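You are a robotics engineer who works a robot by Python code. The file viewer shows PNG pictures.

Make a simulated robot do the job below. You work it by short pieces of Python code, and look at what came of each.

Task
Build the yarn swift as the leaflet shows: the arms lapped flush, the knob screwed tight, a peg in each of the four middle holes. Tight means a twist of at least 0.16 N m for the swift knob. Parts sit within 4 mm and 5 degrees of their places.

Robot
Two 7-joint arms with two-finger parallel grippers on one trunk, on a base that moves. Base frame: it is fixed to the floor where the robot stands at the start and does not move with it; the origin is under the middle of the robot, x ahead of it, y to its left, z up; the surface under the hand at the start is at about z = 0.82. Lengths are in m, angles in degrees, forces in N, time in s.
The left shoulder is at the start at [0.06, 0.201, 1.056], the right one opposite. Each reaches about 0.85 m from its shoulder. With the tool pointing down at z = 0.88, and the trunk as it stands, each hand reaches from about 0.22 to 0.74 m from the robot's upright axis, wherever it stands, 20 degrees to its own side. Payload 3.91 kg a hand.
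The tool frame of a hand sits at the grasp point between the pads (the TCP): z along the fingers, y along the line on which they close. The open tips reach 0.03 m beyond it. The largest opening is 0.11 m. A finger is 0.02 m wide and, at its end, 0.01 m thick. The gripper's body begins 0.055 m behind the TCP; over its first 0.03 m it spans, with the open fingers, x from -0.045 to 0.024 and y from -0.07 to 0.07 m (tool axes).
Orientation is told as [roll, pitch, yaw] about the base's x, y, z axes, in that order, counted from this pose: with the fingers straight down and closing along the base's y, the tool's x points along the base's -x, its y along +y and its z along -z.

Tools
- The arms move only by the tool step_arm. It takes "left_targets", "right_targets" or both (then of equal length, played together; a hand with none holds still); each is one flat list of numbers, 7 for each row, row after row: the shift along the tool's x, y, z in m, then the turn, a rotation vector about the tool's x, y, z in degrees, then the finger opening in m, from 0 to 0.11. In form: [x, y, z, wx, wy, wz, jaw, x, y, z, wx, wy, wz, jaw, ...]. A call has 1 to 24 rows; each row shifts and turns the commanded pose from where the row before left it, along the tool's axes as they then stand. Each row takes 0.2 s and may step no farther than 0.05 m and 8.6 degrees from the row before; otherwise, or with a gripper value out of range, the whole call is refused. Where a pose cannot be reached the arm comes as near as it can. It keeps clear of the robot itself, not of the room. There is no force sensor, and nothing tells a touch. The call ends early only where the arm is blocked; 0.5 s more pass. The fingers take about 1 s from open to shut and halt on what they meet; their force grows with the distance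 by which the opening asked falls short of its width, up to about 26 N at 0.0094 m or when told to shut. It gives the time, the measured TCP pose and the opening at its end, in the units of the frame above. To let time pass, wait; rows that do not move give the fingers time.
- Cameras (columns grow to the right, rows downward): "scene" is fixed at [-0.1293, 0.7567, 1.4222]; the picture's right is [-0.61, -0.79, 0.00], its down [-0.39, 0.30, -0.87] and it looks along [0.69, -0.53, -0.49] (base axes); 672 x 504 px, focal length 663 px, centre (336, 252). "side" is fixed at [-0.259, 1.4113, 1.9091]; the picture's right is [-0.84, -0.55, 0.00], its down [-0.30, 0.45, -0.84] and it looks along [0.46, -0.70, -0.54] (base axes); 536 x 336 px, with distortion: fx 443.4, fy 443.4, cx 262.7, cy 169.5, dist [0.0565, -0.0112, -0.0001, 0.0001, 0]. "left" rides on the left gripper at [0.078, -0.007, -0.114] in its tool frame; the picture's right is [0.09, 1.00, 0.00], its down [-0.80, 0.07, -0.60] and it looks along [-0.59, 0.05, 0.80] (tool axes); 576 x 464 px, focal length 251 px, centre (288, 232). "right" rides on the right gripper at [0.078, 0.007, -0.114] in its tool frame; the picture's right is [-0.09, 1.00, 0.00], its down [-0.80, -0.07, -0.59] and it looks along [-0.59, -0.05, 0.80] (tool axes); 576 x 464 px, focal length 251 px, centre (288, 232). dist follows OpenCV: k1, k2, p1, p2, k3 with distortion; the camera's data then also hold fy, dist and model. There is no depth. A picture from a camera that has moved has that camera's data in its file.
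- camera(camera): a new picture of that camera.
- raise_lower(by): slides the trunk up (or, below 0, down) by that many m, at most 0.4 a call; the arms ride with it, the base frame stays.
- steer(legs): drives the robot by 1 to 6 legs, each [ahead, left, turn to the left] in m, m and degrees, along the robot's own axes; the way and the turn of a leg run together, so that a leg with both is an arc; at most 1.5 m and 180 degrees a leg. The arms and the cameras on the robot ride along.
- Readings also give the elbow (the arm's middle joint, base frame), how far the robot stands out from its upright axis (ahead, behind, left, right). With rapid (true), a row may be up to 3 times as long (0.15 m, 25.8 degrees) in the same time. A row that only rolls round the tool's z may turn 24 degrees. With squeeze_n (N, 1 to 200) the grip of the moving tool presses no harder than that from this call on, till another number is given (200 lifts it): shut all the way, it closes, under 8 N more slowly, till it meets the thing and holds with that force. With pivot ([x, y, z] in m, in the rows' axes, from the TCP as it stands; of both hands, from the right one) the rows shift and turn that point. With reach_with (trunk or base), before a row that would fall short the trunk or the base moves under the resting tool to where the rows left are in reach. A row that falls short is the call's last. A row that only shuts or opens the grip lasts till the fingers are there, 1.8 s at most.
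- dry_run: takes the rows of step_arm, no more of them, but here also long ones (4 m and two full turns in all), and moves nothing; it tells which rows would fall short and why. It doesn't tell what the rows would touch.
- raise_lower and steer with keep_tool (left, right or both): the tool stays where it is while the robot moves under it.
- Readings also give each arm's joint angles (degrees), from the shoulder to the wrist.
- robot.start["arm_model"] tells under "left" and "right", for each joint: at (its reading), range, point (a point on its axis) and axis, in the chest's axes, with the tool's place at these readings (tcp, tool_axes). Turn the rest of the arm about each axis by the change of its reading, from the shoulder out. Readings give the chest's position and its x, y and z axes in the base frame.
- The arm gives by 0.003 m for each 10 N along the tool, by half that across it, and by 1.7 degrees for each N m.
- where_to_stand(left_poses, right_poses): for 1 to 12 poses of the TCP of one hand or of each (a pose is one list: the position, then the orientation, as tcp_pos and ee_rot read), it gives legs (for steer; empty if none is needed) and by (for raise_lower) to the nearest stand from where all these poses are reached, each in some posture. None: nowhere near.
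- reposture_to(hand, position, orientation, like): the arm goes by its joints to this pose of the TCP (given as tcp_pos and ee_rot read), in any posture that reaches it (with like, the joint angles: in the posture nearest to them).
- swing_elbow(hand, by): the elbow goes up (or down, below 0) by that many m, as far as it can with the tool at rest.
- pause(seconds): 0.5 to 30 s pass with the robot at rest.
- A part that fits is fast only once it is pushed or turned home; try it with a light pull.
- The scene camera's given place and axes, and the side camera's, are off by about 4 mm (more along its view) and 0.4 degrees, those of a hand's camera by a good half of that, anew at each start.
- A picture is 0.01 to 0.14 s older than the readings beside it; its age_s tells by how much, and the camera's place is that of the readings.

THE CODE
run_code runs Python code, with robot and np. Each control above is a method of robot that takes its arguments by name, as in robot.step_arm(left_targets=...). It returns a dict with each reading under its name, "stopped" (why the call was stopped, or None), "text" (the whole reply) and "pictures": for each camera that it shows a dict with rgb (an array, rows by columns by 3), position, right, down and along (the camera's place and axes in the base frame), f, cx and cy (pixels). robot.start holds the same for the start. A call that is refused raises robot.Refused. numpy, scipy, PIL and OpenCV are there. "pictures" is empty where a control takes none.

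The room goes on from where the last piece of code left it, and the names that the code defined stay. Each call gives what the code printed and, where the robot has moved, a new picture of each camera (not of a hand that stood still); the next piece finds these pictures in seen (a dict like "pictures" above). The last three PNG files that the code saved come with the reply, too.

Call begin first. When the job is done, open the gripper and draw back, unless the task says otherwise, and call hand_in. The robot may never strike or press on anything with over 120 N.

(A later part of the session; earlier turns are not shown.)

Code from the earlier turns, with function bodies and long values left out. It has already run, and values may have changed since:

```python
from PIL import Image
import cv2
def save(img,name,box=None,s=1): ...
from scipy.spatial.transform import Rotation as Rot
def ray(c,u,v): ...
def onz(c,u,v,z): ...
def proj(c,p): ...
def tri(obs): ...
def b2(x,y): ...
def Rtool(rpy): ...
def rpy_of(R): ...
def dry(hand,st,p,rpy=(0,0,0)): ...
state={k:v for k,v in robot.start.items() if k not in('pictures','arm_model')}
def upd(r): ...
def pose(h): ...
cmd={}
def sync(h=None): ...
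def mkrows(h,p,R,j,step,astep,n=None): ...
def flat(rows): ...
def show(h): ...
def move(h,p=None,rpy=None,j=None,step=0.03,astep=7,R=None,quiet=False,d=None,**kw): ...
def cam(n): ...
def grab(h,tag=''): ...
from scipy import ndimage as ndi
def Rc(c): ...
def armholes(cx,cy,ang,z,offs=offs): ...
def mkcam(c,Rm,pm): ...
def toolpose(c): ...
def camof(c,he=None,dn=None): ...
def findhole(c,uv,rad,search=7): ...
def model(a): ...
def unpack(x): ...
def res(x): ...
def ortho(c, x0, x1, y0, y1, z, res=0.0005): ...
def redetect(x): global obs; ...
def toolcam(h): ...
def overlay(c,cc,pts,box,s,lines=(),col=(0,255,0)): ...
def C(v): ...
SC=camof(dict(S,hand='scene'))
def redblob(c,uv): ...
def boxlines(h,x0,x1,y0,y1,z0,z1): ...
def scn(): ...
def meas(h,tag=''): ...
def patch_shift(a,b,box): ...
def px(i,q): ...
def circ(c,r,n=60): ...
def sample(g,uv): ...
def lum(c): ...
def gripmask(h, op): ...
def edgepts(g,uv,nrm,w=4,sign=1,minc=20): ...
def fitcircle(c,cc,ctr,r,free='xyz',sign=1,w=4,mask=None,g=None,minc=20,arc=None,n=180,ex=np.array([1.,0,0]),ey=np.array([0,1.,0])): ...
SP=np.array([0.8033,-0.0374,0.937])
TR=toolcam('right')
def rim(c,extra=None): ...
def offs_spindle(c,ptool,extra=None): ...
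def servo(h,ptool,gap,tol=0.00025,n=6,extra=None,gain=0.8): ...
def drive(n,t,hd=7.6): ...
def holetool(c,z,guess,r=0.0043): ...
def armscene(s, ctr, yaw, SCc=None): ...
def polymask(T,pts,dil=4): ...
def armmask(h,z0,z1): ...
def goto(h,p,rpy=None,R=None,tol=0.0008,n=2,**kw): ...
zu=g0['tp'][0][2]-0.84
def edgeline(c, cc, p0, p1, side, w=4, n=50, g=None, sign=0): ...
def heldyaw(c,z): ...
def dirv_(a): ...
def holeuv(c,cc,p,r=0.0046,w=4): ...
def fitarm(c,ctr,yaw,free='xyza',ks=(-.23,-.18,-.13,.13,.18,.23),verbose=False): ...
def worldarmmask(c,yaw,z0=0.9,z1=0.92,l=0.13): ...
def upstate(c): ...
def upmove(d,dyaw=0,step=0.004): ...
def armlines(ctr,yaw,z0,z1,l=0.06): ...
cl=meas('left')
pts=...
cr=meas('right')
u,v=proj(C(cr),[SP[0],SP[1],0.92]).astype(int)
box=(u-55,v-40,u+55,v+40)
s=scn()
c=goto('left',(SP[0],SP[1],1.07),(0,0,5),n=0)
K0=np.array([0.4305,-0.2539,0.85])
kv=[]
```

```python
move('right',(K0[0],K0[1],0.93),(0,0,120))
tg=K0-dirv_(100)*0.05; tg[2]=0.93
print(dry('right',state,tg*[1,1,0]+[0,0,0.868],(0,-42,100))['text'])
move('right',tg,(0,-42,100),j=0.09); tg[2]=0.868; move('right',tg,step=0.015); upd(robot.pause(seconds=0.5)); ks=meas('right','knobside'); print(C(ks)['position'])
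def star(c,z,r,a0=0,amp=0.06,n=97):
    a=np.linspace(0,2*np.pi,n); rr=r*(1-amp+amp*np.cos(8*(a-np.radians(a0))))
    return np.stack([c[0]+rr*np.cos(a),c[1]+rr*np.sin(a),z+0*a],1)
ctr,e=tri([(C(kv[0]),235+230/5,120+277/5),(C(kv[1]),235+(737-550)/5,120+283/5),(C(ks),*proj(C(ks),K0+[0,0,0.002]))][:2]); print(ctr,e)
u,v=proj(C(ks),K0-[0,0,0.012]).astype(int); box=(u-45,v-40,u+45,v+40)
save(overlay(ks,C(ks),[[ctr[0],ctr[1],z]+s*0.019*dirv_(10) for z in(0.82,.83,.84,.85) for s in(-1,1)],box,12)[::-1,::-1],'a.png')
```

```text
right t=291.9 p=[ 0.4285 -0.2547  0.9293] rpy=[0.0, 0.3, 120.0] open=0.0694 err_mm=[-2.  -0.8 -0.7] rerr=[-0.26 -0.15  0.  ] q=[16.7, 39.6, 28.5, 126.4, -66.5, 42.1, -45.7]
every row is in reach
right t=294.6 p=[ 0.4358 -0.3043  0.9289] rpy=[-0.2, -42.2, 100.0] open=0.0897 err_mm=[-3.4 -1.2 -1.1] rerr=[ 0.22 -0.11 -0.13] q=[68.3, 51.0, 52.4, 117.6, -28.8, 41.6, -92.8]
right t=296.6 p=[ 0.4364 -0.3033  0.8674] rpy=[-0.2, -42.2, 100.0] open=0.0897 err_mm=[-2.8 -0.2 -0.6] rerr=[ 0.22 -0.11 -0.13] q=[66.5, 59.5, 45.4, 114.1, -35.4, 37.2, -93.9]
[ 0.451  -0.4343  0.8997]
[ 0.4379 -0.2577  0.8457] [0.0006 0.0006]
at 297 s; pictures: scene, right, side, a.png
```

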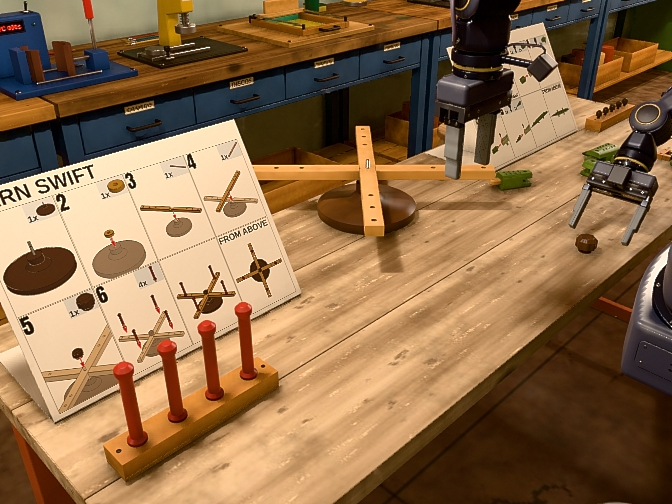

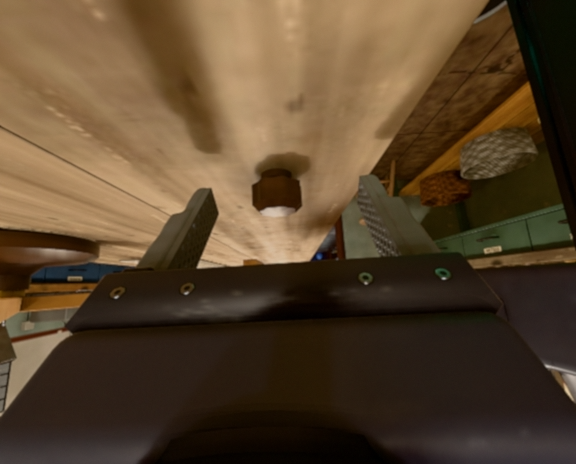

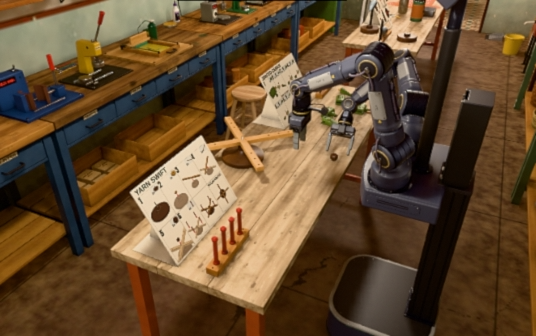

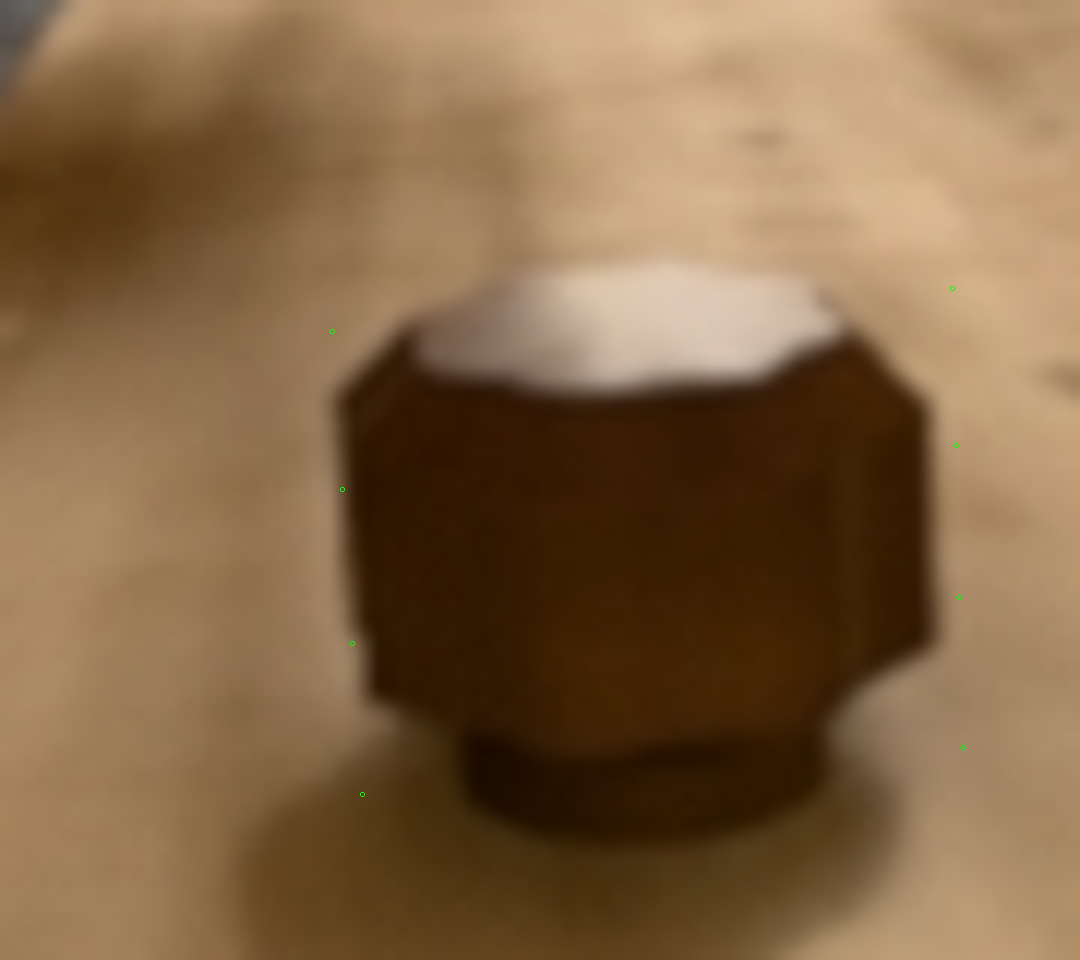

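```python
def knobpolys(cc,q,sg=1):
    # q: x,y,z0,phase(deg),r,amp,z1,z2,z3,rt ; sg=-1 in a tool frame (z down)
    x,y,z0,ph,r,amp,z1,z2,z3,rt=q
    rings=[star((x,y),z0,0.0115,0,0,65),star((x,y),z0+sg*(z1-0.002),0.0115,0,0,65),star((x,y),z0+sg*z1,r,ph,amp,65),star((x,y),z0+sg*z2,r,ph,amp,65),star((x,y),z0+sg*z3,rt,ph,amp,65)]
    U=[proj(cc,r_) for r_ in rings]; polys=list(U)
    for A,B in zip(U[:-1],U[1:]): polys+=[np.array([A[i],A[i+1],B[i+1],B[i]]) for i in range(64)]
    return polys
def sdf(polys,box,s=8):
    m=np.zeros(((box[3]-box[1])*s,(box[2]-box[0])*s),np.uint8)
    for p in polys: cv2.fillPoly(m,[np.round(((p-box[:2])*s-0.5)*16).astype(np.int32)],1,shift=4)
    return (cv2.distanceTransform(1-m,cv2.DIST_L2,0)-cv2.distanceTransform(m,cv2.DIST_L2,0))/s+0.5/s,m
def knobedges(c,cc,q,sg,mask=None,w=3,g=None,sign=1):
    u,v=proj(cc,[q[0],q[1],q[2]+sg*0.015]).astype(int); box=np.array([u-50,v-50,u+50,v+50]); D,m=sdf(knobpolys(cc,q,sg),box)
    ct=max(cv2.findContours(m,cv2.RETR_EXTERNAL,cv2.CHAIN_APPROX_NONE)[0],key=len)[::10,0]
    Ds=ndi.gaussian_filter(D,5); gy,gx=np.gradient(Ds); nr=np.stack([gx[ct[:,1],ct[:,0]],gy[ct[:,1],ct[:,0]]],1); nr/=np.linalg.norm(nr,axis=1)[:,None]
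    uv=(ct+0.5)/8+box[:2]; e,ok=edgepts(c['rgb'][...,1].astype(float) if g is None else g,uv,nr,w,sign,15)
    if mask is not None: ok&=~mask[uv[:,1].astype(int),uv[:,0].astype(int)]
    return box,e[ok]
def fitknob(items,q,free,sg=1,iters=4,w=4,**kw):
    q=np.array(q,float); st=np.array([2e-4,2e-4,2e-4,1,2e-4,.008,3e-4,3e-4,3e-4,3e-4])
    for it in range(iters):
        E=[knobedges(c,cc,q,sg,mk,w if it<2 else 2,**kw) for c,cc,mk in items]
        def f(q): return np.concatenate([sample(sdf(knobpolys(cc,q,sg),box)[0],(e-box[:2])*8) for (c,cc,mk),(box,e) in zip(items,E)])
        r0=f(q); J=[]
        for k in free:
            d=np.zeros(10); d[k]=st[k]; J.append((f(q+d)-f(q-d))/2)
        J=np.array(J).T; wt=1/(1+(r0/0.6)**2)
        dq=np.linalg.solve(J.T@(wt[:,None]*J)+0.01*np.eye(len(free)),-J.T@(wt*r0)); q[free]+=dq*st[free]
    return q,len(r0),np.median(np.abs(r0))
q=np.array([0.4365,-0.2560,0.82,0,0.018,0.04,0.007,0.024,0.029,0.0135])
its=[(v,C(v),None) for v in kv+[ks]]
for it in its:
    print(fitknob([it],q,[0,1,3],w=6,iters=5))
```

```text
(array([ 0.4374, -0.2574,  0.82  , -8.9746,  0.018 ,  0.04  ,  0.007 ,
        0.024 ,  0.029 ,  0.0135]), 100, np.float32(0.30970663))
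(array([ 0.437 , -0.259 ,  0.82  , -8.8435,  0.018 ,  0.04  ,  0.007 ,
        0.024 ,  0.029 ,  0.0135]), 114, np.float32(0.49182776))
(array([ 0.4361, -0.2581,  0.82  , -8.4644,  0.018 ,  0.04  ,  0.007 ,
        0.024 ,  0.029 ,  0.0135]), 101, np.float32(0.39163223))
(array([ 0.4366, -0.257 ,  0.82  ,  1.606 ,  0.018 ,  0.04  ,  0.007 ,
        0.024 ,  0.029 ,  0.0135]), 91, np.float32(0.32695124))
at 297 s; pictures: none, as the robot has not moved
```

```python
q=np.array([0.4368,-0.2581,0.82,-8.7,0.018,0.04,0.007,0.024,0.029,0.0135])
for rep in range(3):
    its2=[]
    for v,cc,_ in its:
        qi=fitknob([(v,cc,None)],q,[0,1] if v is not ks else [0,2],iters=2)[0]
        c2=dict(cc); c2['position']=cc['position']-(qi[:3]-q[:3]); its2.append((v,c2,None))
        if rep==2: print(qi[:3])
    q,n_,r_=fitknob(its2,q,[3,4,5,6,7,8,9],iters=2,w=3); print(q,n_,r_)
KQ=q.copy()
def knobov(c,cc,q,sg=1,s=6):
    u,v=proj(cc,[q[0],q[1],q[2]+sg*0.015]).astype(int); box=np.array([u-36,v-36,u+36,v+36]); D,m=sdf(knobpolys(cc,q,sg),box,s)
    im=np.array(Image.fromarray(c['rgb']).crop(tuple(box)).resize((72*s,72*s),Image.BICUBIC))
    im[(m>0)&~ndi.binary_erosion(m>0)]=(0,255,0); return im
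save(np.hstack([knobov(v,cc,q) for v,cc,_ in its2]),'a.png')
```

```text
[ 0.4368 -0.2581  0.82   -8.9516  0.0185  0.0504  0.0079  0.0238  0.0289
  0.0136] 425 0.21908148
[ 0.4368 -0.2581  0.82   -8.7483  0.0186  0.0492  0.0084  0.0237  0.0289
  0.0136] 426 0.15542455
[ 0.4373 -0.2576  0.82  ]
[ 0.437  -0.2592  0.82  ]
[ 0.4361 -0.2585  0.82  ]
[ 0.4366 -0.2581  0.8205]
[ 0.4368 -0.2581  0.82   -8.7334  0.0187  0.0495  0.0086  0.0237  0.029
  0.0134] 426 0.16419181
at 297 s; pictures: a.png
```

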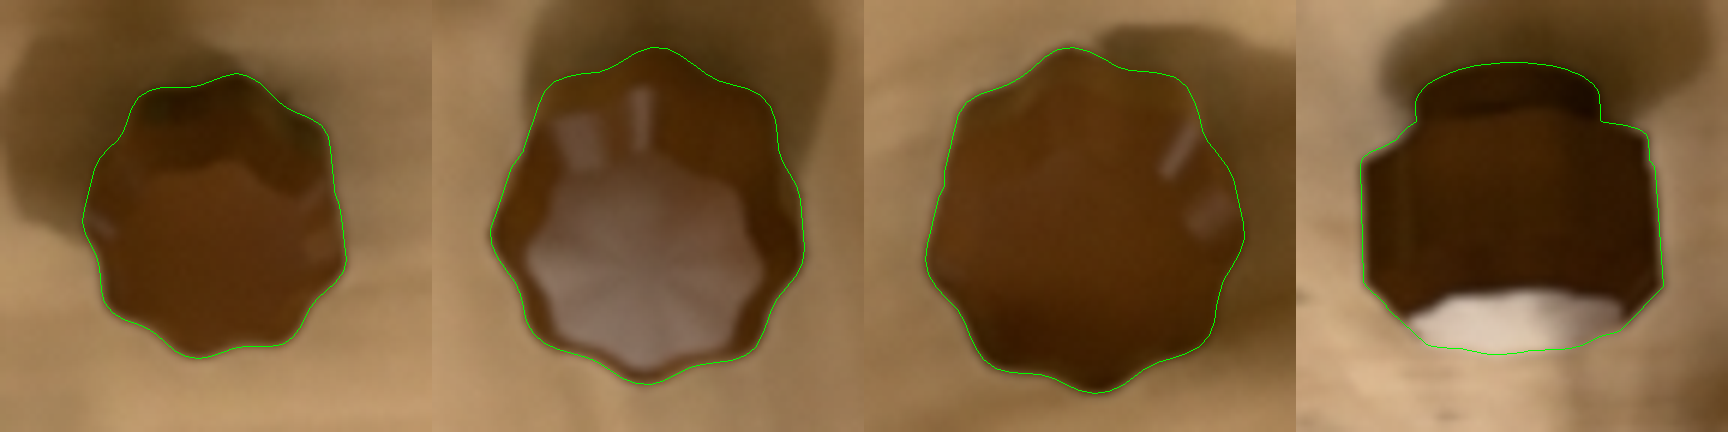

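```python
tg[2]=0.93; move('right',tg,step=0.02)
move('right',(KQ[0],KQ[1],0.93),(0,0,148.8),j=0.06)
c=goto('right',(KQ[0],KQ[1],0.885),(0,0,148.8),step=0.012)
qq=fitknob([(c,C(c),gripmask('right',0.06))],KQ,[0,1,3])[0]; print(qq[:4])
d=qq[:3]-c['tp'][0]; move('right',d=(d[0],d[1],0.855-c['tp'][0][2]),step=0.01); upd(robot.pause(seconds=0.5))
c=meas('right'); qq=fitknob([(c,C(c),gripmask('right',0.06))],KQ,[0,1,3])[0]; print('knob-tcp',qq[:3]-c['tp'][0],qq[3])
move('right',j=0.0,squeeze_n=15); g0=meas('right'); print(g0['tp'][0])
move('right',d=(0,0,0.008),step=0.003); upd(robot.pause(seconds=1)); c=meas('right')
qt=KQ.copy(); qt[:4]=0,0,g0['tp'][0][2]-0.82,22.5
for v in (g0,c):
    qk=fitknob([(v,TR,gripmask('right',v['open']))],qt,[0,1,3],sg=-1); print(qk[0][:4],qk[1:])
save(knobov(c,TR,qk[0],-1,12),'a.png')
```

```text
right t=298.3 p=[ 0.4369 -0.303   0.929 ] rpy=[-0.2, -42.0, 100.0] open=0.0897 err_mm=[-2.3  0.1 -1. ] rerr=[ 0.03 -0.15 -0.13] q=[68.7, 50.8, 53.2, 117.7, -29.1, 42.1, -92.1]
right t=301.4 p=[ 0.4337 -0.2594  0.9304] rpy=[0.0, 0.1, 148.4] open=0.0595 err_mm=[-3.1 -1.3  0.4] rerr=[-0.05 -0.09 -0.4 ] q=[24.8, 42.0, 37.1, 125.5, -69.7, 47.5, -74.0]
right at [ 0.4364 -0.2577  0.8852] err mm [-0.4  0.4  0.2] rot [-0.06  0.03  0.18] tries 2 open 0.0595 q [22.8, 49.2, 30.7, 124.0, -79.1, 43.7, -68.4]
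[ 0.4363 -0.2585  0.82   -8.9521]
right t=306.2 p=[ 0.4369 -0.26    0.8558] rpy=[0.1, -0.1, 148.9] open=0.0595 err_mm=[ 0.3 -1.2  1. ] rerr=[-0.03  0.14  0.1 ] q=[22.2, 53.9, 26.8, 122.7, -85.5, 41.3, -64.3]
knob-tcp [ 0.      0.0007 -0.0357] -8.745394588916508
right t=308.8 p=[ 0.4373 -0.26    0.8557] rpy=[0.1, 0.0, 149.0] open=0.0346 err_mm=[ 0.7 -1.2  0.9] rerr=[-0.09  0.05  0.2 ] q=[22.1, 53.9, 26.7, 122.7, -85.5, 41.3, -64.3]
[ 0.4374 -0.2595  0.8554]
right t=309.8 p=[ 0.4364 -0.259   0.8619] rpy=[0.0, 0.0, 149.0] open=0.0345 err_mm=[-0.2 -0.2 -0.9] rerr=[0.  0.  0.2] q=[22.8, 52.9, 28.3, 123.0, -84.2, 42.3, -65.3]
[-0.001   0.0004  0.0354 22.1615] (55, np.float32(0.28522405))
[-0.001   0.0005  0.0354 22.2631] (61, np.float32(0.25357595))
at 311 s; pictures: scene, right, side, a.png
```

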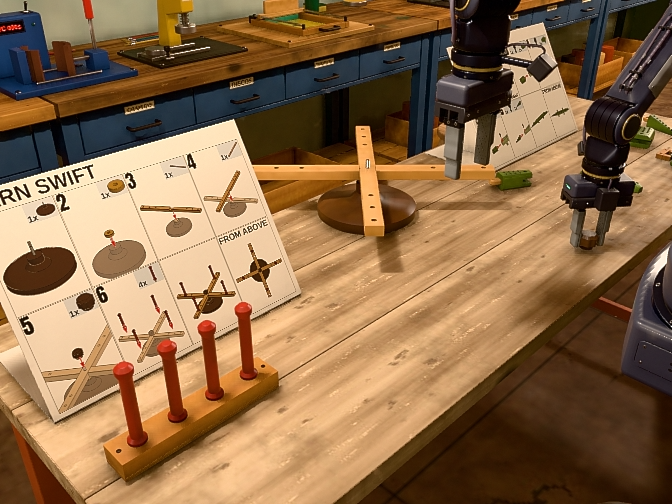

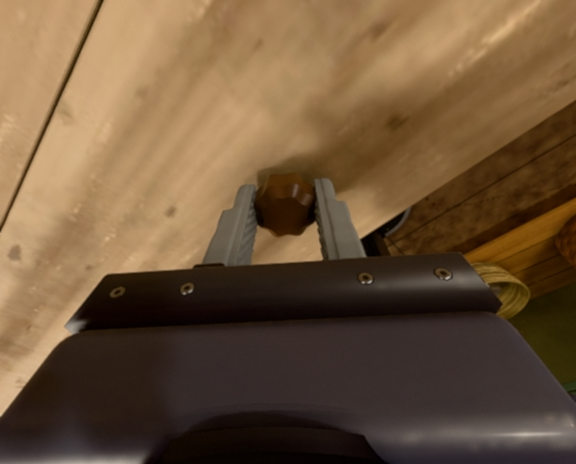

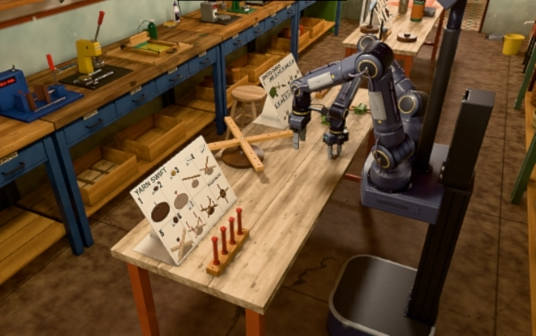

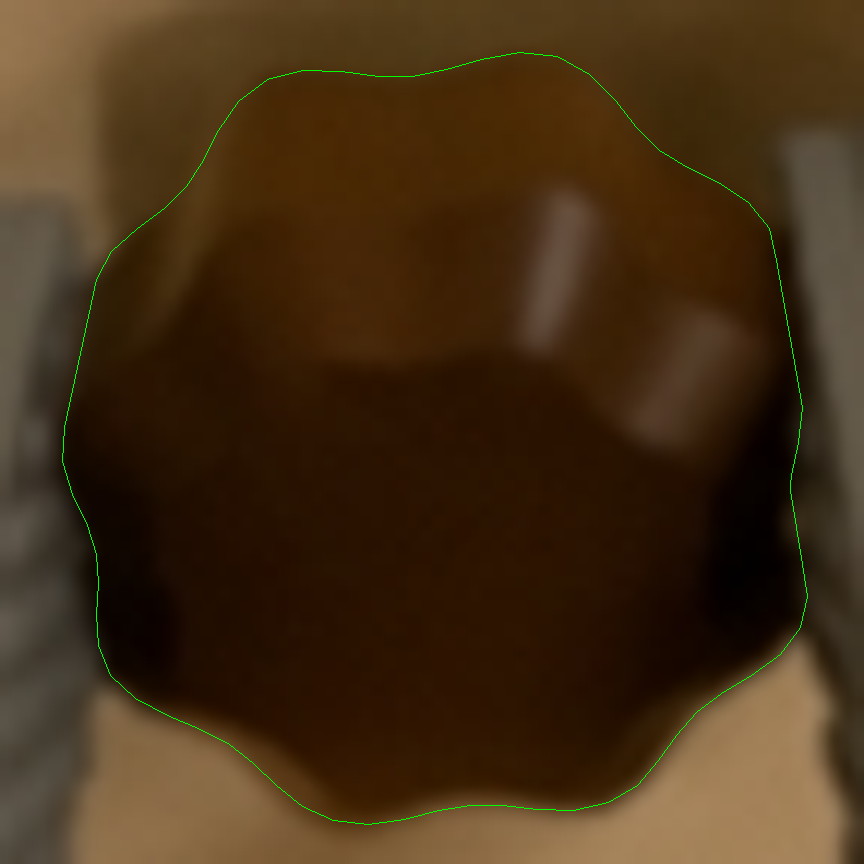

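```python
move('right',d=(0,0,0.03),step=0.008); move('right',(0.46,-0.24,1.0),(0,0,100),step=0.012,astep=5)
c=meas('right'); qk=fitknob([(c,TR,gripmask('right',c['open']))],qt,[0,1,3],sg=-1); print(qk[0][:4],qk[1:],state['right_opening'])
save(knobov(c,TR,qk[0],-1,10),'a.png')
if state['right_opening']>0.03:
    move('left',(0.40,0.17,1.10),(0,0,8))
    drive(0.235,-0.13)
    KH=np.array([qk[0][0],qk[0][1],qt[2]])
    Rk=Rtool((0,0,188)); 
    move('right',SP+[0,0,0.03]-Rtool((0,0,140))@KH,(0,0,140),step=0.012,astep=5)
    c=goto('right',SP+[0,0,0.02]-Rk@KH,R=Rk,step=0.012,astep=5,n=1)
```

```text
right t=312.0 p=[ 0.4365 -0.2592  0.8924] rpy=[0.0, 0.0, 148.9] open=0.0345 err_mm=[-0.1 -0.4 -0.4] rerr=[0.  0.  0.1] q=[23.3, 47.7, 31.6, 124.3, -77.3, 44.2, -69.8]
right t=314.4 p=[ 0.4605 -0.2415  1.0009] rpy=[0.0, -0.2, 100.3] open=0.0345 err_mm=[ 0.5 -1.5  0.9] rerr=[0.2  0.04 0.3 ] q=[18.6, 33.2, 37.9, 118.0, -50.8, 53.9, -39.3]
[-0.0012  0.0003  0.0354 22.1072] (78, np.float32(0.23221222)) 0.0345
left t=315.5 p=[0.3976 0.1697 1.1021] rpy=[-0.1, -0.4, 7.8] open=0.0598 err_mm=[-2.4 -0.3  2.1] rerr=[-0.04 -0.41 -0.2 ] q=[-18.8, 8.6, -21.5, 112.7, -19.5, 59.5, 7.6]
drive None n,t 0.242 -0.127 [0.257, -0.0943, 7.4] [-0.589, 0.001] 0.0598 0.0345
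right t=322.2 p=[ 0.8045 -0.0376  1.0026] rpy=[-0.3, 0.1, 139.9] open=0.0345 err_mm=[0.1 0.4 0.2] rerr=[ 0.17 -0.27 -0.1 ] q=[-0.5, 63.0, 40.5, 71.7, -56.5, 74.7, -80.9]
right at [ 0.8039 -0.0363  0.9937] err mm [-0.6  0.6  1.3] rot [-0.1  -0.13  0.19] tries 1 open 0.0345 q [2.1, 66.4, 45.9, 71.6, -62.3, 77.0, -126.9]
at 326 s; pictures: scene, right, left, side, a.png
```

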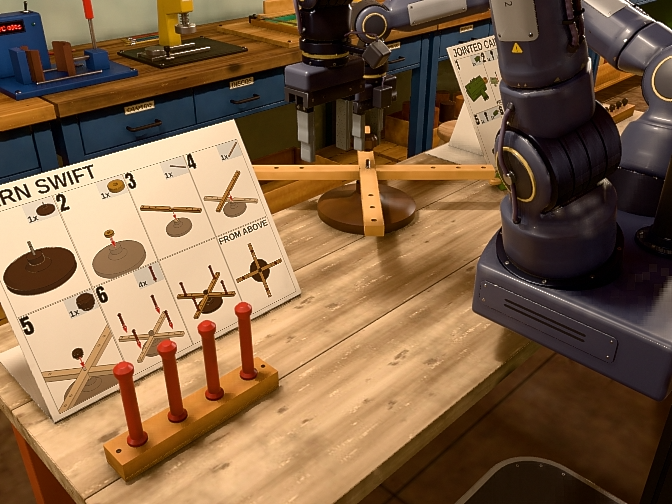

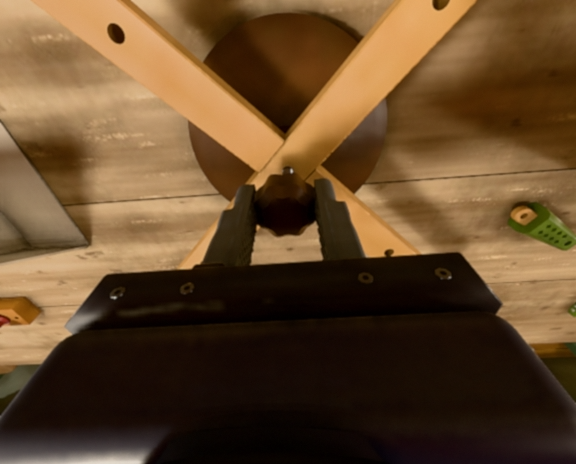

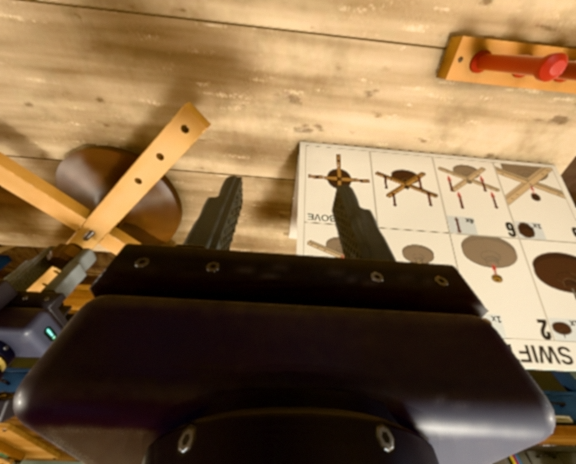

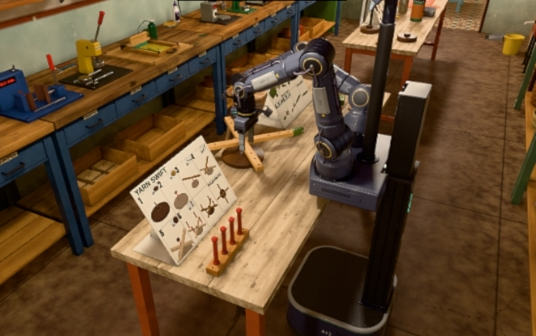

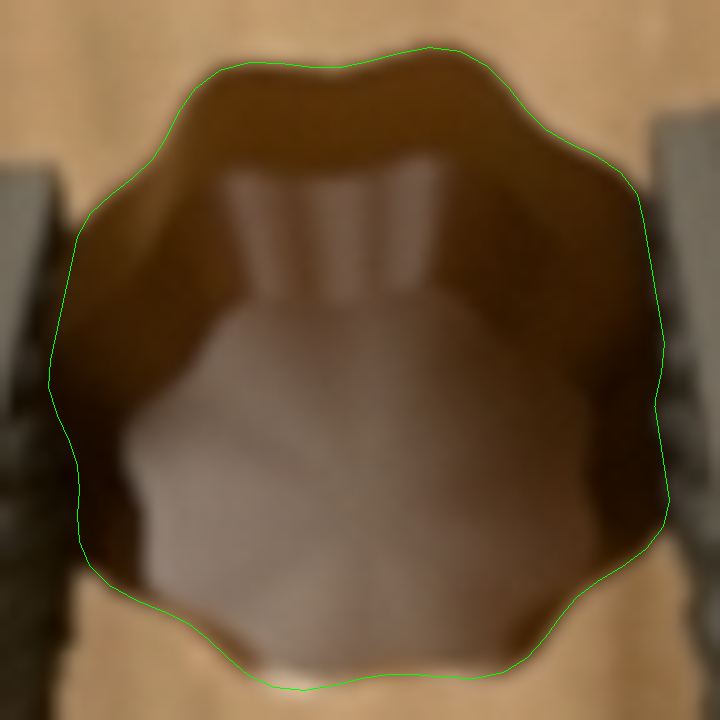

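```python
move('left',(0.60,0.04,1.05),(0,-15,0),j=0.07)
tg=SP-dirv_(5)*0.135; tg[2]=0.965
print(dry('left',state,tg,(0,-38,5))['text'])
move('left',tg,(0,-38,5),step=0.015)
YC=53.0
def crossmask(c): return worldarmmask(c,YC)|worldarmmask(c,YC-90)
km=np.zeros((464,576),bool); km[168:245,250:322]=True
def kstate(c,pr=True):
    e,b=offs_spindle(c,KH,km|crossmask(c))
    if pr: print('off mm',np.round(e*1000,2),'rim',b[0],b[2],round(b[3],2),'rpy',np.round(rpy_of(c['tp'][1]),2),'cmdz',round(cmd['right'][0][2],4),'open',state['right_opening'])
    return e
upd(robot.pause(seconds=0.5)); c=meas('right'); e=kstate(c)
for i in range(8):
    if np.abs(e[:2]).max()<0.0003 and abs(e[2]-0.003)<0.001: break
    move('right',d=-(0.9 if i==0 else 0.7)*(e-[0,0,0.003]),quiet=True,step=0.006); upd(robot.pause(seconds=0.5)); c=meas('right'); e=kstate(c)
def obsview(h='left',z=0.935,s=10,lines=True,hw=45):
    o=meas(h); cc=C(o); u,v=proj(cc,[SP[0],SP[1],z]).astype(int)
    return overlay(o,cc,[],(u-hw,v-35,u+hw,v+35),s)[::-1,::-1]
save(obsview(),'a.png')
```

```text
left t=328.0 p=[0.5996 0.0384 1.0497] rpy=[0.0, -15.0, 0.0] open=0.0694 err_mm=[-0.4 -1.6 -0.3] rerr=[0. 0. 0.] q=[-40.8, 18.9, -13.7, 128.0, -34.9, 33.2, 47.3]
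every row is in reach
left t=330.4 p=[ 0.6691 -0.0513  0.966 ] rpy=[-0.1, -38.2, 5.0] open=0.0694 err_mm=[ 0.3 -2.1  1. ] rerr=[-0.06 -0.21 -0.06] q=[-84.5, 69.9, -53.9, 123.9, -44.2, -11.6, 96.6]
off mm [ 0.77 -0.22 20.41] rim [ 0.8028 -0.0383  0.8418] 55 0.08 rpy [   0.02    0.11 -171.84] cmdz 0.9924 open 0.0345
off mm [-0.61  1.    4.  ] rim [ 0.8032 -0.0377  0.841 ] 54 0.09 rpy [   0.03    0.16 -171.8 ] cmdz 0.9767 open 0.0345
off mm [ 0.29 -0.02  3.11] rim [ 0.8022 -0.0377  0.8413] 53 0.07 rpy [   0.      0.09 -171.83] cmdz 0.976 open 0.0345
at 334 s; pictures: scene, right, left, side, a.png
```

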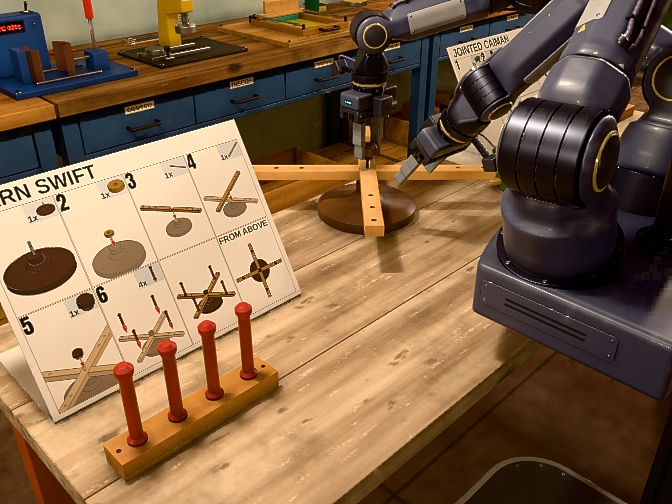

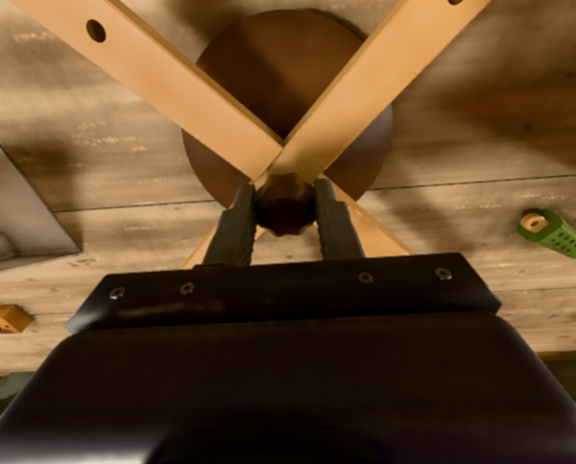

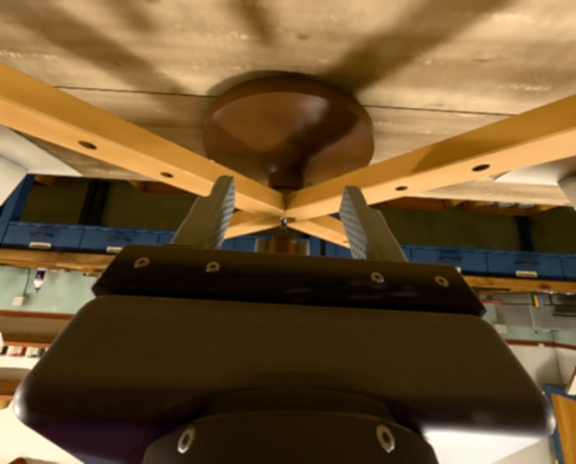

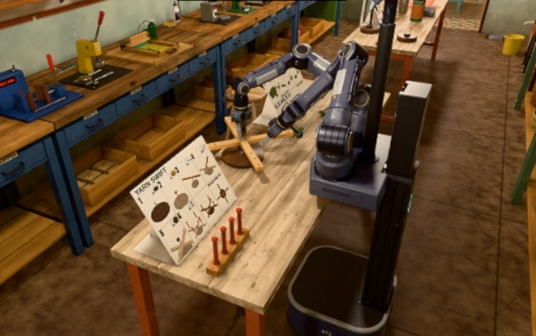

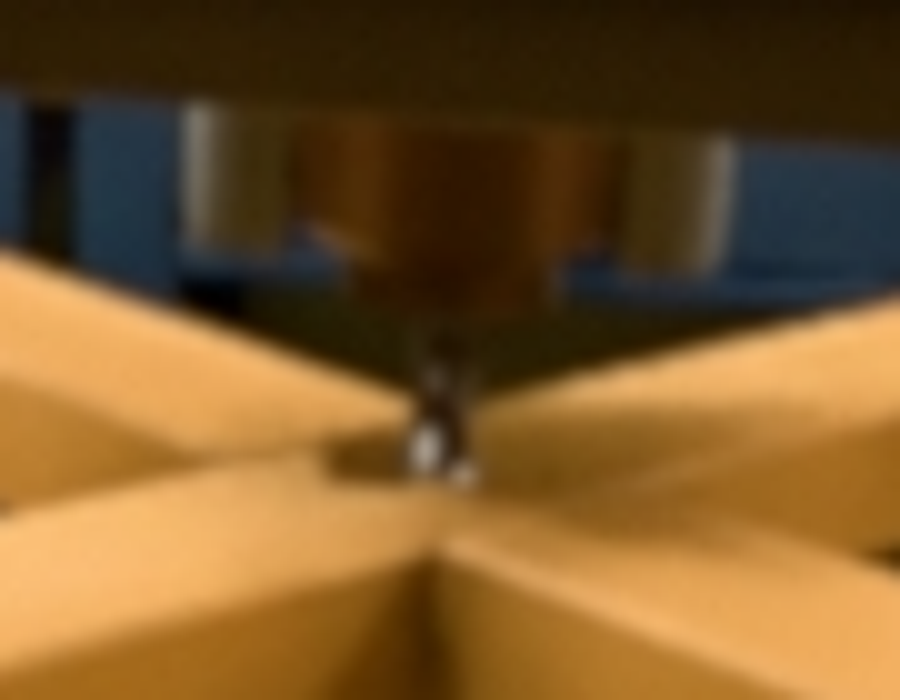

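```python
print(state['left_elbow'],state['right_elbow'])
zc0=cmd['right'][0][2]-e[2]
for i in range(9):
    move('right',d=(-0.3*e[0],-0.3*e[1],-0.0015),quiet=True); upd(robot.pause(seconds=0.5)); c=meas('right'); e=kstate(c)
    lag=e[2]-(cmd['right'][0][2]-zc0); print('   lag',round(lag*1000,2))
    if lag>0.0016: break
save(obsview(),'a.png')
print(fitknob([(c,TR,gripmask('right',c['open']))],qt,[0,1,3],sg=-1))
```

```text
[0.3481, -0.1392, 1.3607] [0.6559, -0.3013, 1.2613]
off mm [0.47 0.25 2.28] rim [ 0.8034 -0.0375  0.8417] 54 0.09 rpy [   0.06    0.16 -171.79] cmdz 0.9745 open 0.0345
   lag 0.67
off mm [ 0.17 -0.45  0.42] rim [ 0.804  -0.0377  0.8412] 53 0.08 rpy [   0.05    0.15 -171.79] cmdz 0.973 open 0.0345
   lag 0.31
off mm [-0.39 -0.3  -1.32] rim [ 0.8032 -0.0377  0.8409] 51 0.06 rpy [   0.04    0.15 -171.82] cmdz 0.9715 open 0.0345
   lag 0.07
off mm [ 0.11  0.11 -2.55] rim [ 0.8028 -0.0379  0.8401] 54 0.07 rpy [   0.06    0.18 -171.79] cmdz 0.97 open 0.0345
   lag 0.34
off mm [ 0.09 -0.39 -4.42] rim [ 0.8026 -0.0378  0.8408] 52 0.09 rpy [   0.03    0.15 -171.82] cmdz 0.9685 open 0.0345
   lag -0.03
off mm [ 0.37 -0.13 -5.34] rim [ 0.8034 -0.0379  0.8412] 53 0.1 rpy [   0.07    0.15 -171.81] cmdz 0.967 open 0.0345
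   lag 0.55
off mm [ 0.35 -0.11 -7.07] rim [ 0.8028 -0.0377  0.8417] 52 0.09 rpy [  -0.      0.15 -171.86] cmdz 0.9655 open 0.0345
   lag 0.32
off mm [ 0.07  0.32 -8.62] rim [ 0.8024 -0.0379  0.8405] 52 0.1 rpy [   0.03    0.17 -171.83] cmdz 0.964 open 0.0345
   lag 0.27
off mm [-0.54 -0.37 -9.83] rim [ 0.8029 -0.0376  0.8412] 54 0.09 rpy [   0.01    0.23 -171.78] cmdz 0.9625 open 0.0345
   lag 0.56
(array([-0.001 ,  0.0002,  0.0354, 22.2875,  0.0187,  0.0495,  0.0086,
        0.0237,  0.029 ,  0.0134]), 60, np.float32(0.28163645))
at 343 s; pictures: scene, right, side, a.png
```

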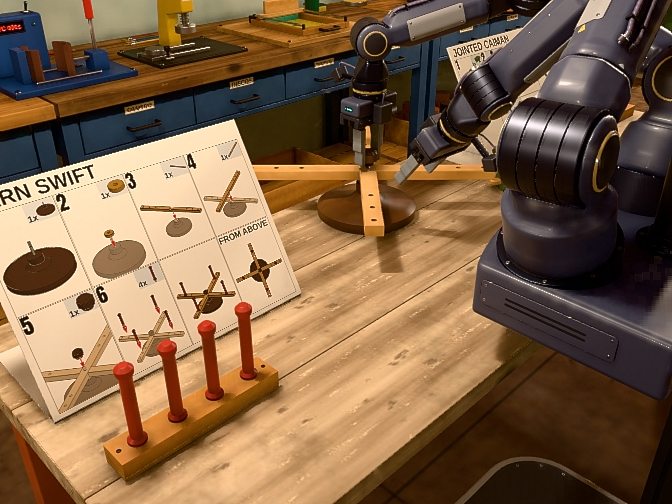

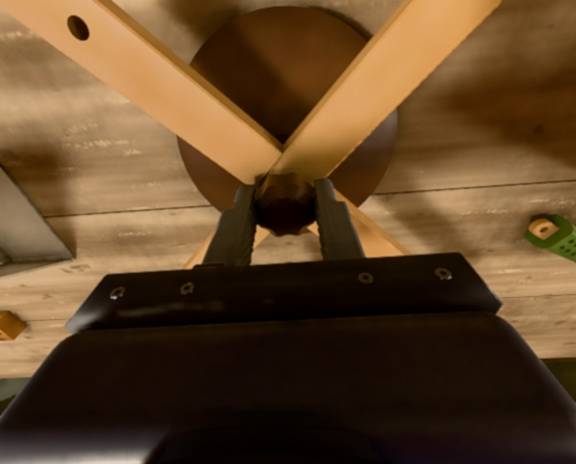

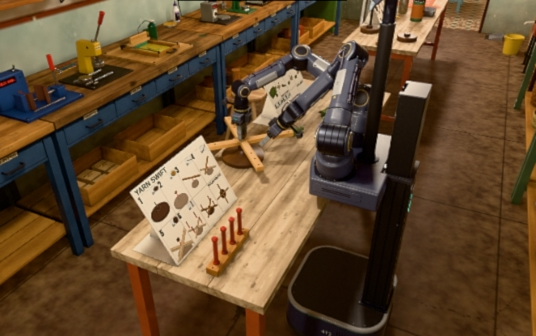

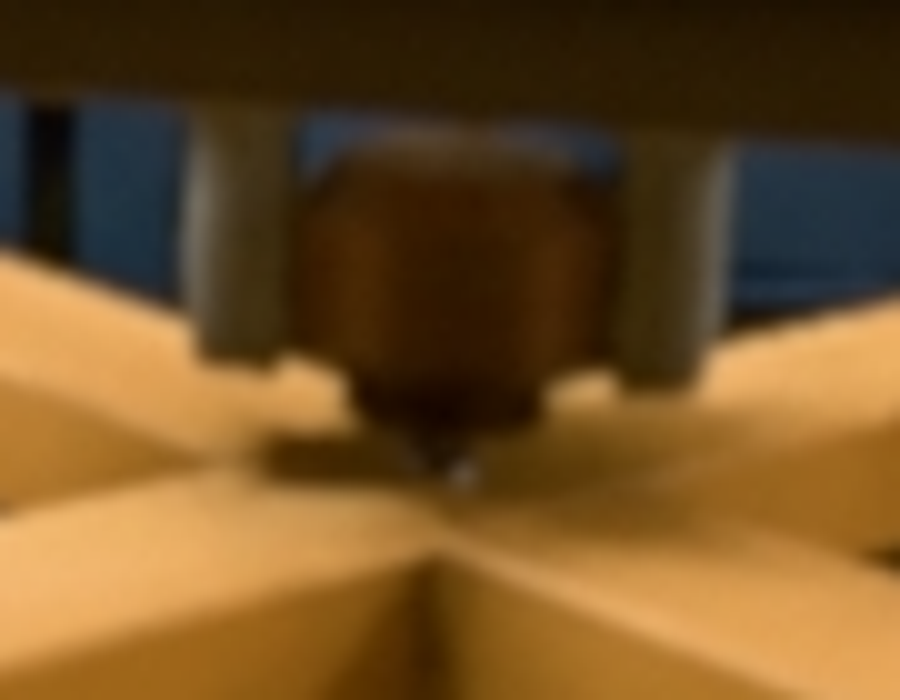

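```python
for i in range(8):
    move('right',d=(-0.3*e[0],-0.3*e[1],-0.001),quiet=True); upd(robot.pause(seconds=0.5)); c=meas('right'); e=kstate(c)
    lag=e[2]-(cmd['right'][0][2]-zc0); print('   lag',round(lag*1000,2))
    if lag>0.0017: break
save(obsview(),'a.png')
print(fitknob([(c,TR,gripmask('right',c['open']))],qt,[0,1,3],sg=-1))
```

```text
off mm [ -0.24  -0.01 -11.04] rim [ 0.803  -0.038   0.8426] 53 0.09 rpy [   0.04    0.16 -171.83] cmdz 0.9615 open 0.0345
   lag 0.35
off mm [ -0.24  -0.05 -11.03] rim [ 0.803  -0.0379  0.8426] 53 0.08 rpy [   0.05    0.15 -171.83] cmdz 0.9605 open 0.0345
   lag 1.36
off mm [ -0.23  -0.05 -11.02] rim [ 0.803  -0.0379  0.8426] 54 0.09 rpy [   0.05    0.15 -171.83] cmdz 0.9595 open 0.0345
   lag 2.37
(array([-0.0009,  0.0004,  0.0354, 22.2269,  0.0187,  0.0495,  0.0086,
        0.0237,  0.029 ,  0.0134]), 58, np.float32(0.25135607))
at 346 s; pictures: scene, side, a.png
```

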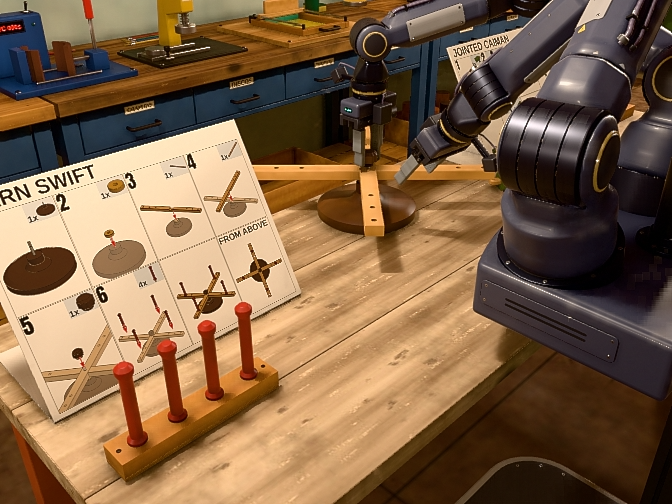

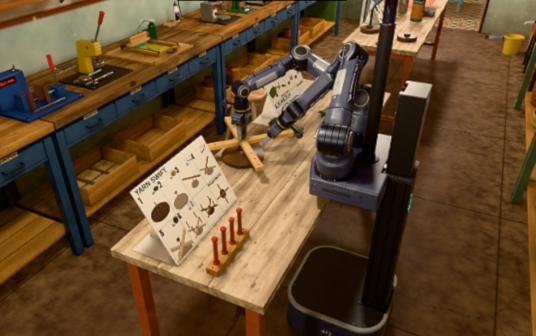

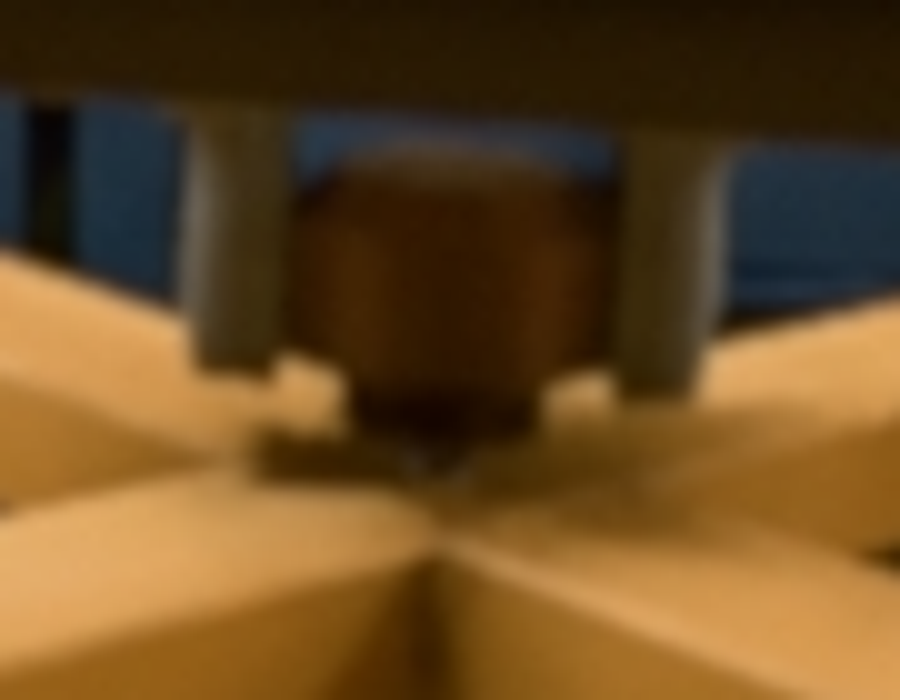

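```python
tot=0
def kturn(dyaw,d=(0,0,0),astep=8):
    global tot
    p,R=cmd['right']; h=p+R@KH+np.array(d); R2=Rot.from_euler('z',dyaw,degrees=True).as_matrix()@R
    r=move('right',h-R2@KH,R=R2,quiet=True,astep=astep); tot+=dyaw; upd(robot.pause(seconds=0.5)); c=meas('right'); e=kstate(c)
    try: qk=fitknob([(c,TR,gripmask('right',c['open']))],qt,[0,1,3],sg=-1,iters=3)[0]
    except Exception as ex: qk=np.zeros(4)
    print('   turned',tot,'lag',round((e[2]-(cmd['right'][0][2]-zc0))*1000,2),'knob in hand',qk[[0,1,3]],'q7',state['right_joint angles'][6],'yaw lag',round((rpy_of(c['tp'][1])[2]-rpy_of(R2)[2]+180)%360-180,2))
    return c,e,r
for i in range(4):
    lag=e[2]-(cmd['right'][0][2]-zc0)
    c,e,r=kturn(-45,(-0.4*e[0],-0.4*e[1],min(0,lag-0.0018)))
    if r is None: break
save(obsview(),'a.png')
```

```text
off mm [ -0.18   0.35 -11.14] rim [ 0.8032 -0.0375  0.8413] 35 0.1 rpy [ -0.18   0.02 143.22] cmdz 0.9595 open 0.0345
   turned -45 lag 2.25 knob in hand [-0.0009  0.0004 22.2075] q7 -82.8 yaw lag 0.22
off mm [  0.06   0.39 -11.47] rim [ 0.8029 -0.0373  0.841 ] 41 0.08 rpy [-0.08 -0.16 98.31] cmdz 0.9595 open 0.0345
   turned -90 lag 1.92 knob in hand [-0.001   0.0004 22.2111] q7 -40.0 yaw lag 0.31
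off mm [  0.23   0.47 -11.35] rim [ 0.8033 -0.0374  0.8412] 32 0.08 rpy [-0.27 -0.17 53.25] cmdz 0.9595 open 0.0345
   turned -135 lag 2.04 knob in hand [-0.001   0.0006 22.7156] q7 2.4 yaw lag 0.25
off mm [  0.39  -0.07 -12.02] rim [ 0.8031 -0.0366  0.8402] 57 0.08 rpy [-0.01 -0.2   8.07] cmdz 0.9595 open 0.0345
   turned -180 lag 1.37 knob in hand [-0.0011  0.0004 22.6038] q7 44.1 yaw lag 0.07
at 354 s; pictures: scene, right, side, a.png
```

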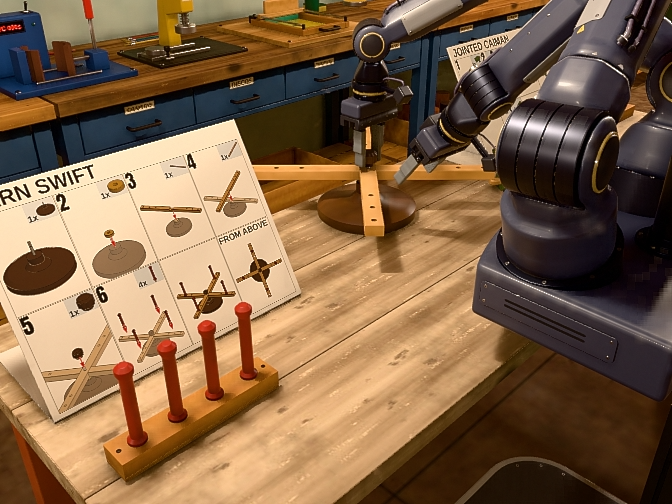

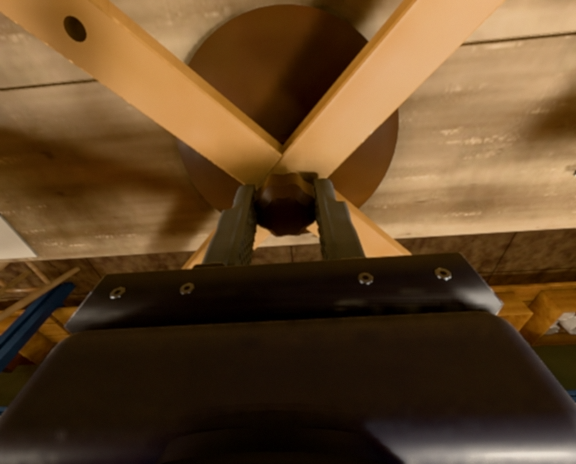

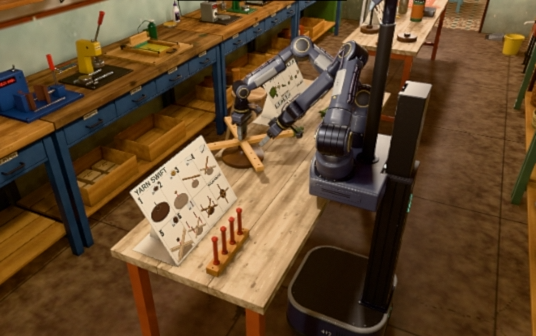

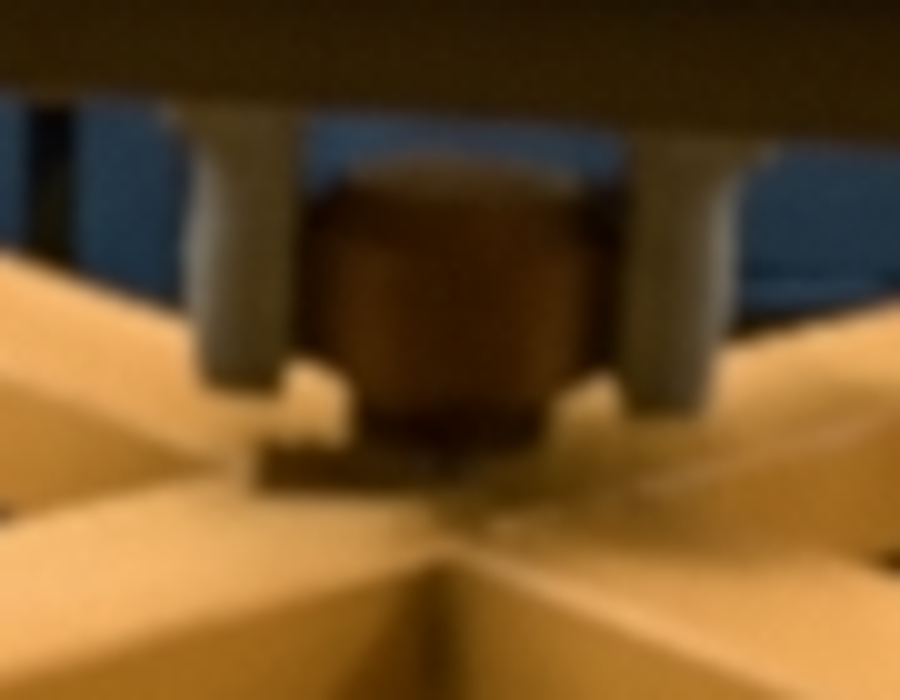

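```python
for a in (-45,-45,-20):
    lag=e[2]-(cmd['right'][0][2]-zc0)
    c,e,r=kturn(a,(-0.4*e[0],-0.4*e[1],min(0,lag-0.0016)))
    if r is None: break
lag=e[2]-(cmd['right'][0][2]-zc0)
c,e,r=kturn(0,(0,0,lag+0.0012))
c,e,r=kturn(0,(0,0,-0.0012))
save(obsview(),'a.png')
```

```text
off mm [  0.28  -0.28 -11.98] rim [ 0.8037 -0.0374  0.8412] 70 0.09 rpy [ -0.04  -0.17 -36.88] cmdz 0.9593 open 0.0345
   turned -225 lag 1.64 knob in hand [-0.001   0.0004 22.2662] q7 84.6 yaw lag 0.12
off mm [ -0.18  -0.42 -12.03] rim [ 0.8033 -0.0383  0.8408] 84 0.07 rpy [  0.16  -0.18 -81.62] cmdz 0.9593 open 0.0345
   turned -270 lag 1.58 knob in hand [-0.001   0.0006 21.7465] q7 124.4 yaw lag 0.38
off mm [ -0.21  -0.41 -12.18] rim [ 0.8037 -0.0371  0.8415] 75 0.06 rpy [   0.18   -0.1  -101.96] cmdz 0.9593 open 0.0345
   turned -290 lag 1.46 knob in hand [-0.001   0.0003 23.076 ] q7 141.7 yaw lag 0.04
off mm [ -0.21  -0.4  -12.2 ] rim [ 0.8037 -0.0371  0.8415] 74 0.05 rpy [   0.18   -0.09 -101.96] cmdz 0.9619 open 0.0345
   turned -290 lag -1.22 knob in hand [-0.001   0.0003 23.1109] q7 141.7 yaw lag 0.04
off mm [ -0.22  -0.41 -12.2 ] rim [ 0.8036 -0.0371  0.8415] 74 0.07 rpy [   0.18   -0.09 -101.96] cmdz 0.9607 open 0.0345
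   turned -290 lag -0.02 knob in hand [-0.001   0.0004 23.0408] q7 141.7 yaw lag 0.04
at 361 s; pictures: scene, right, side, a.png
```

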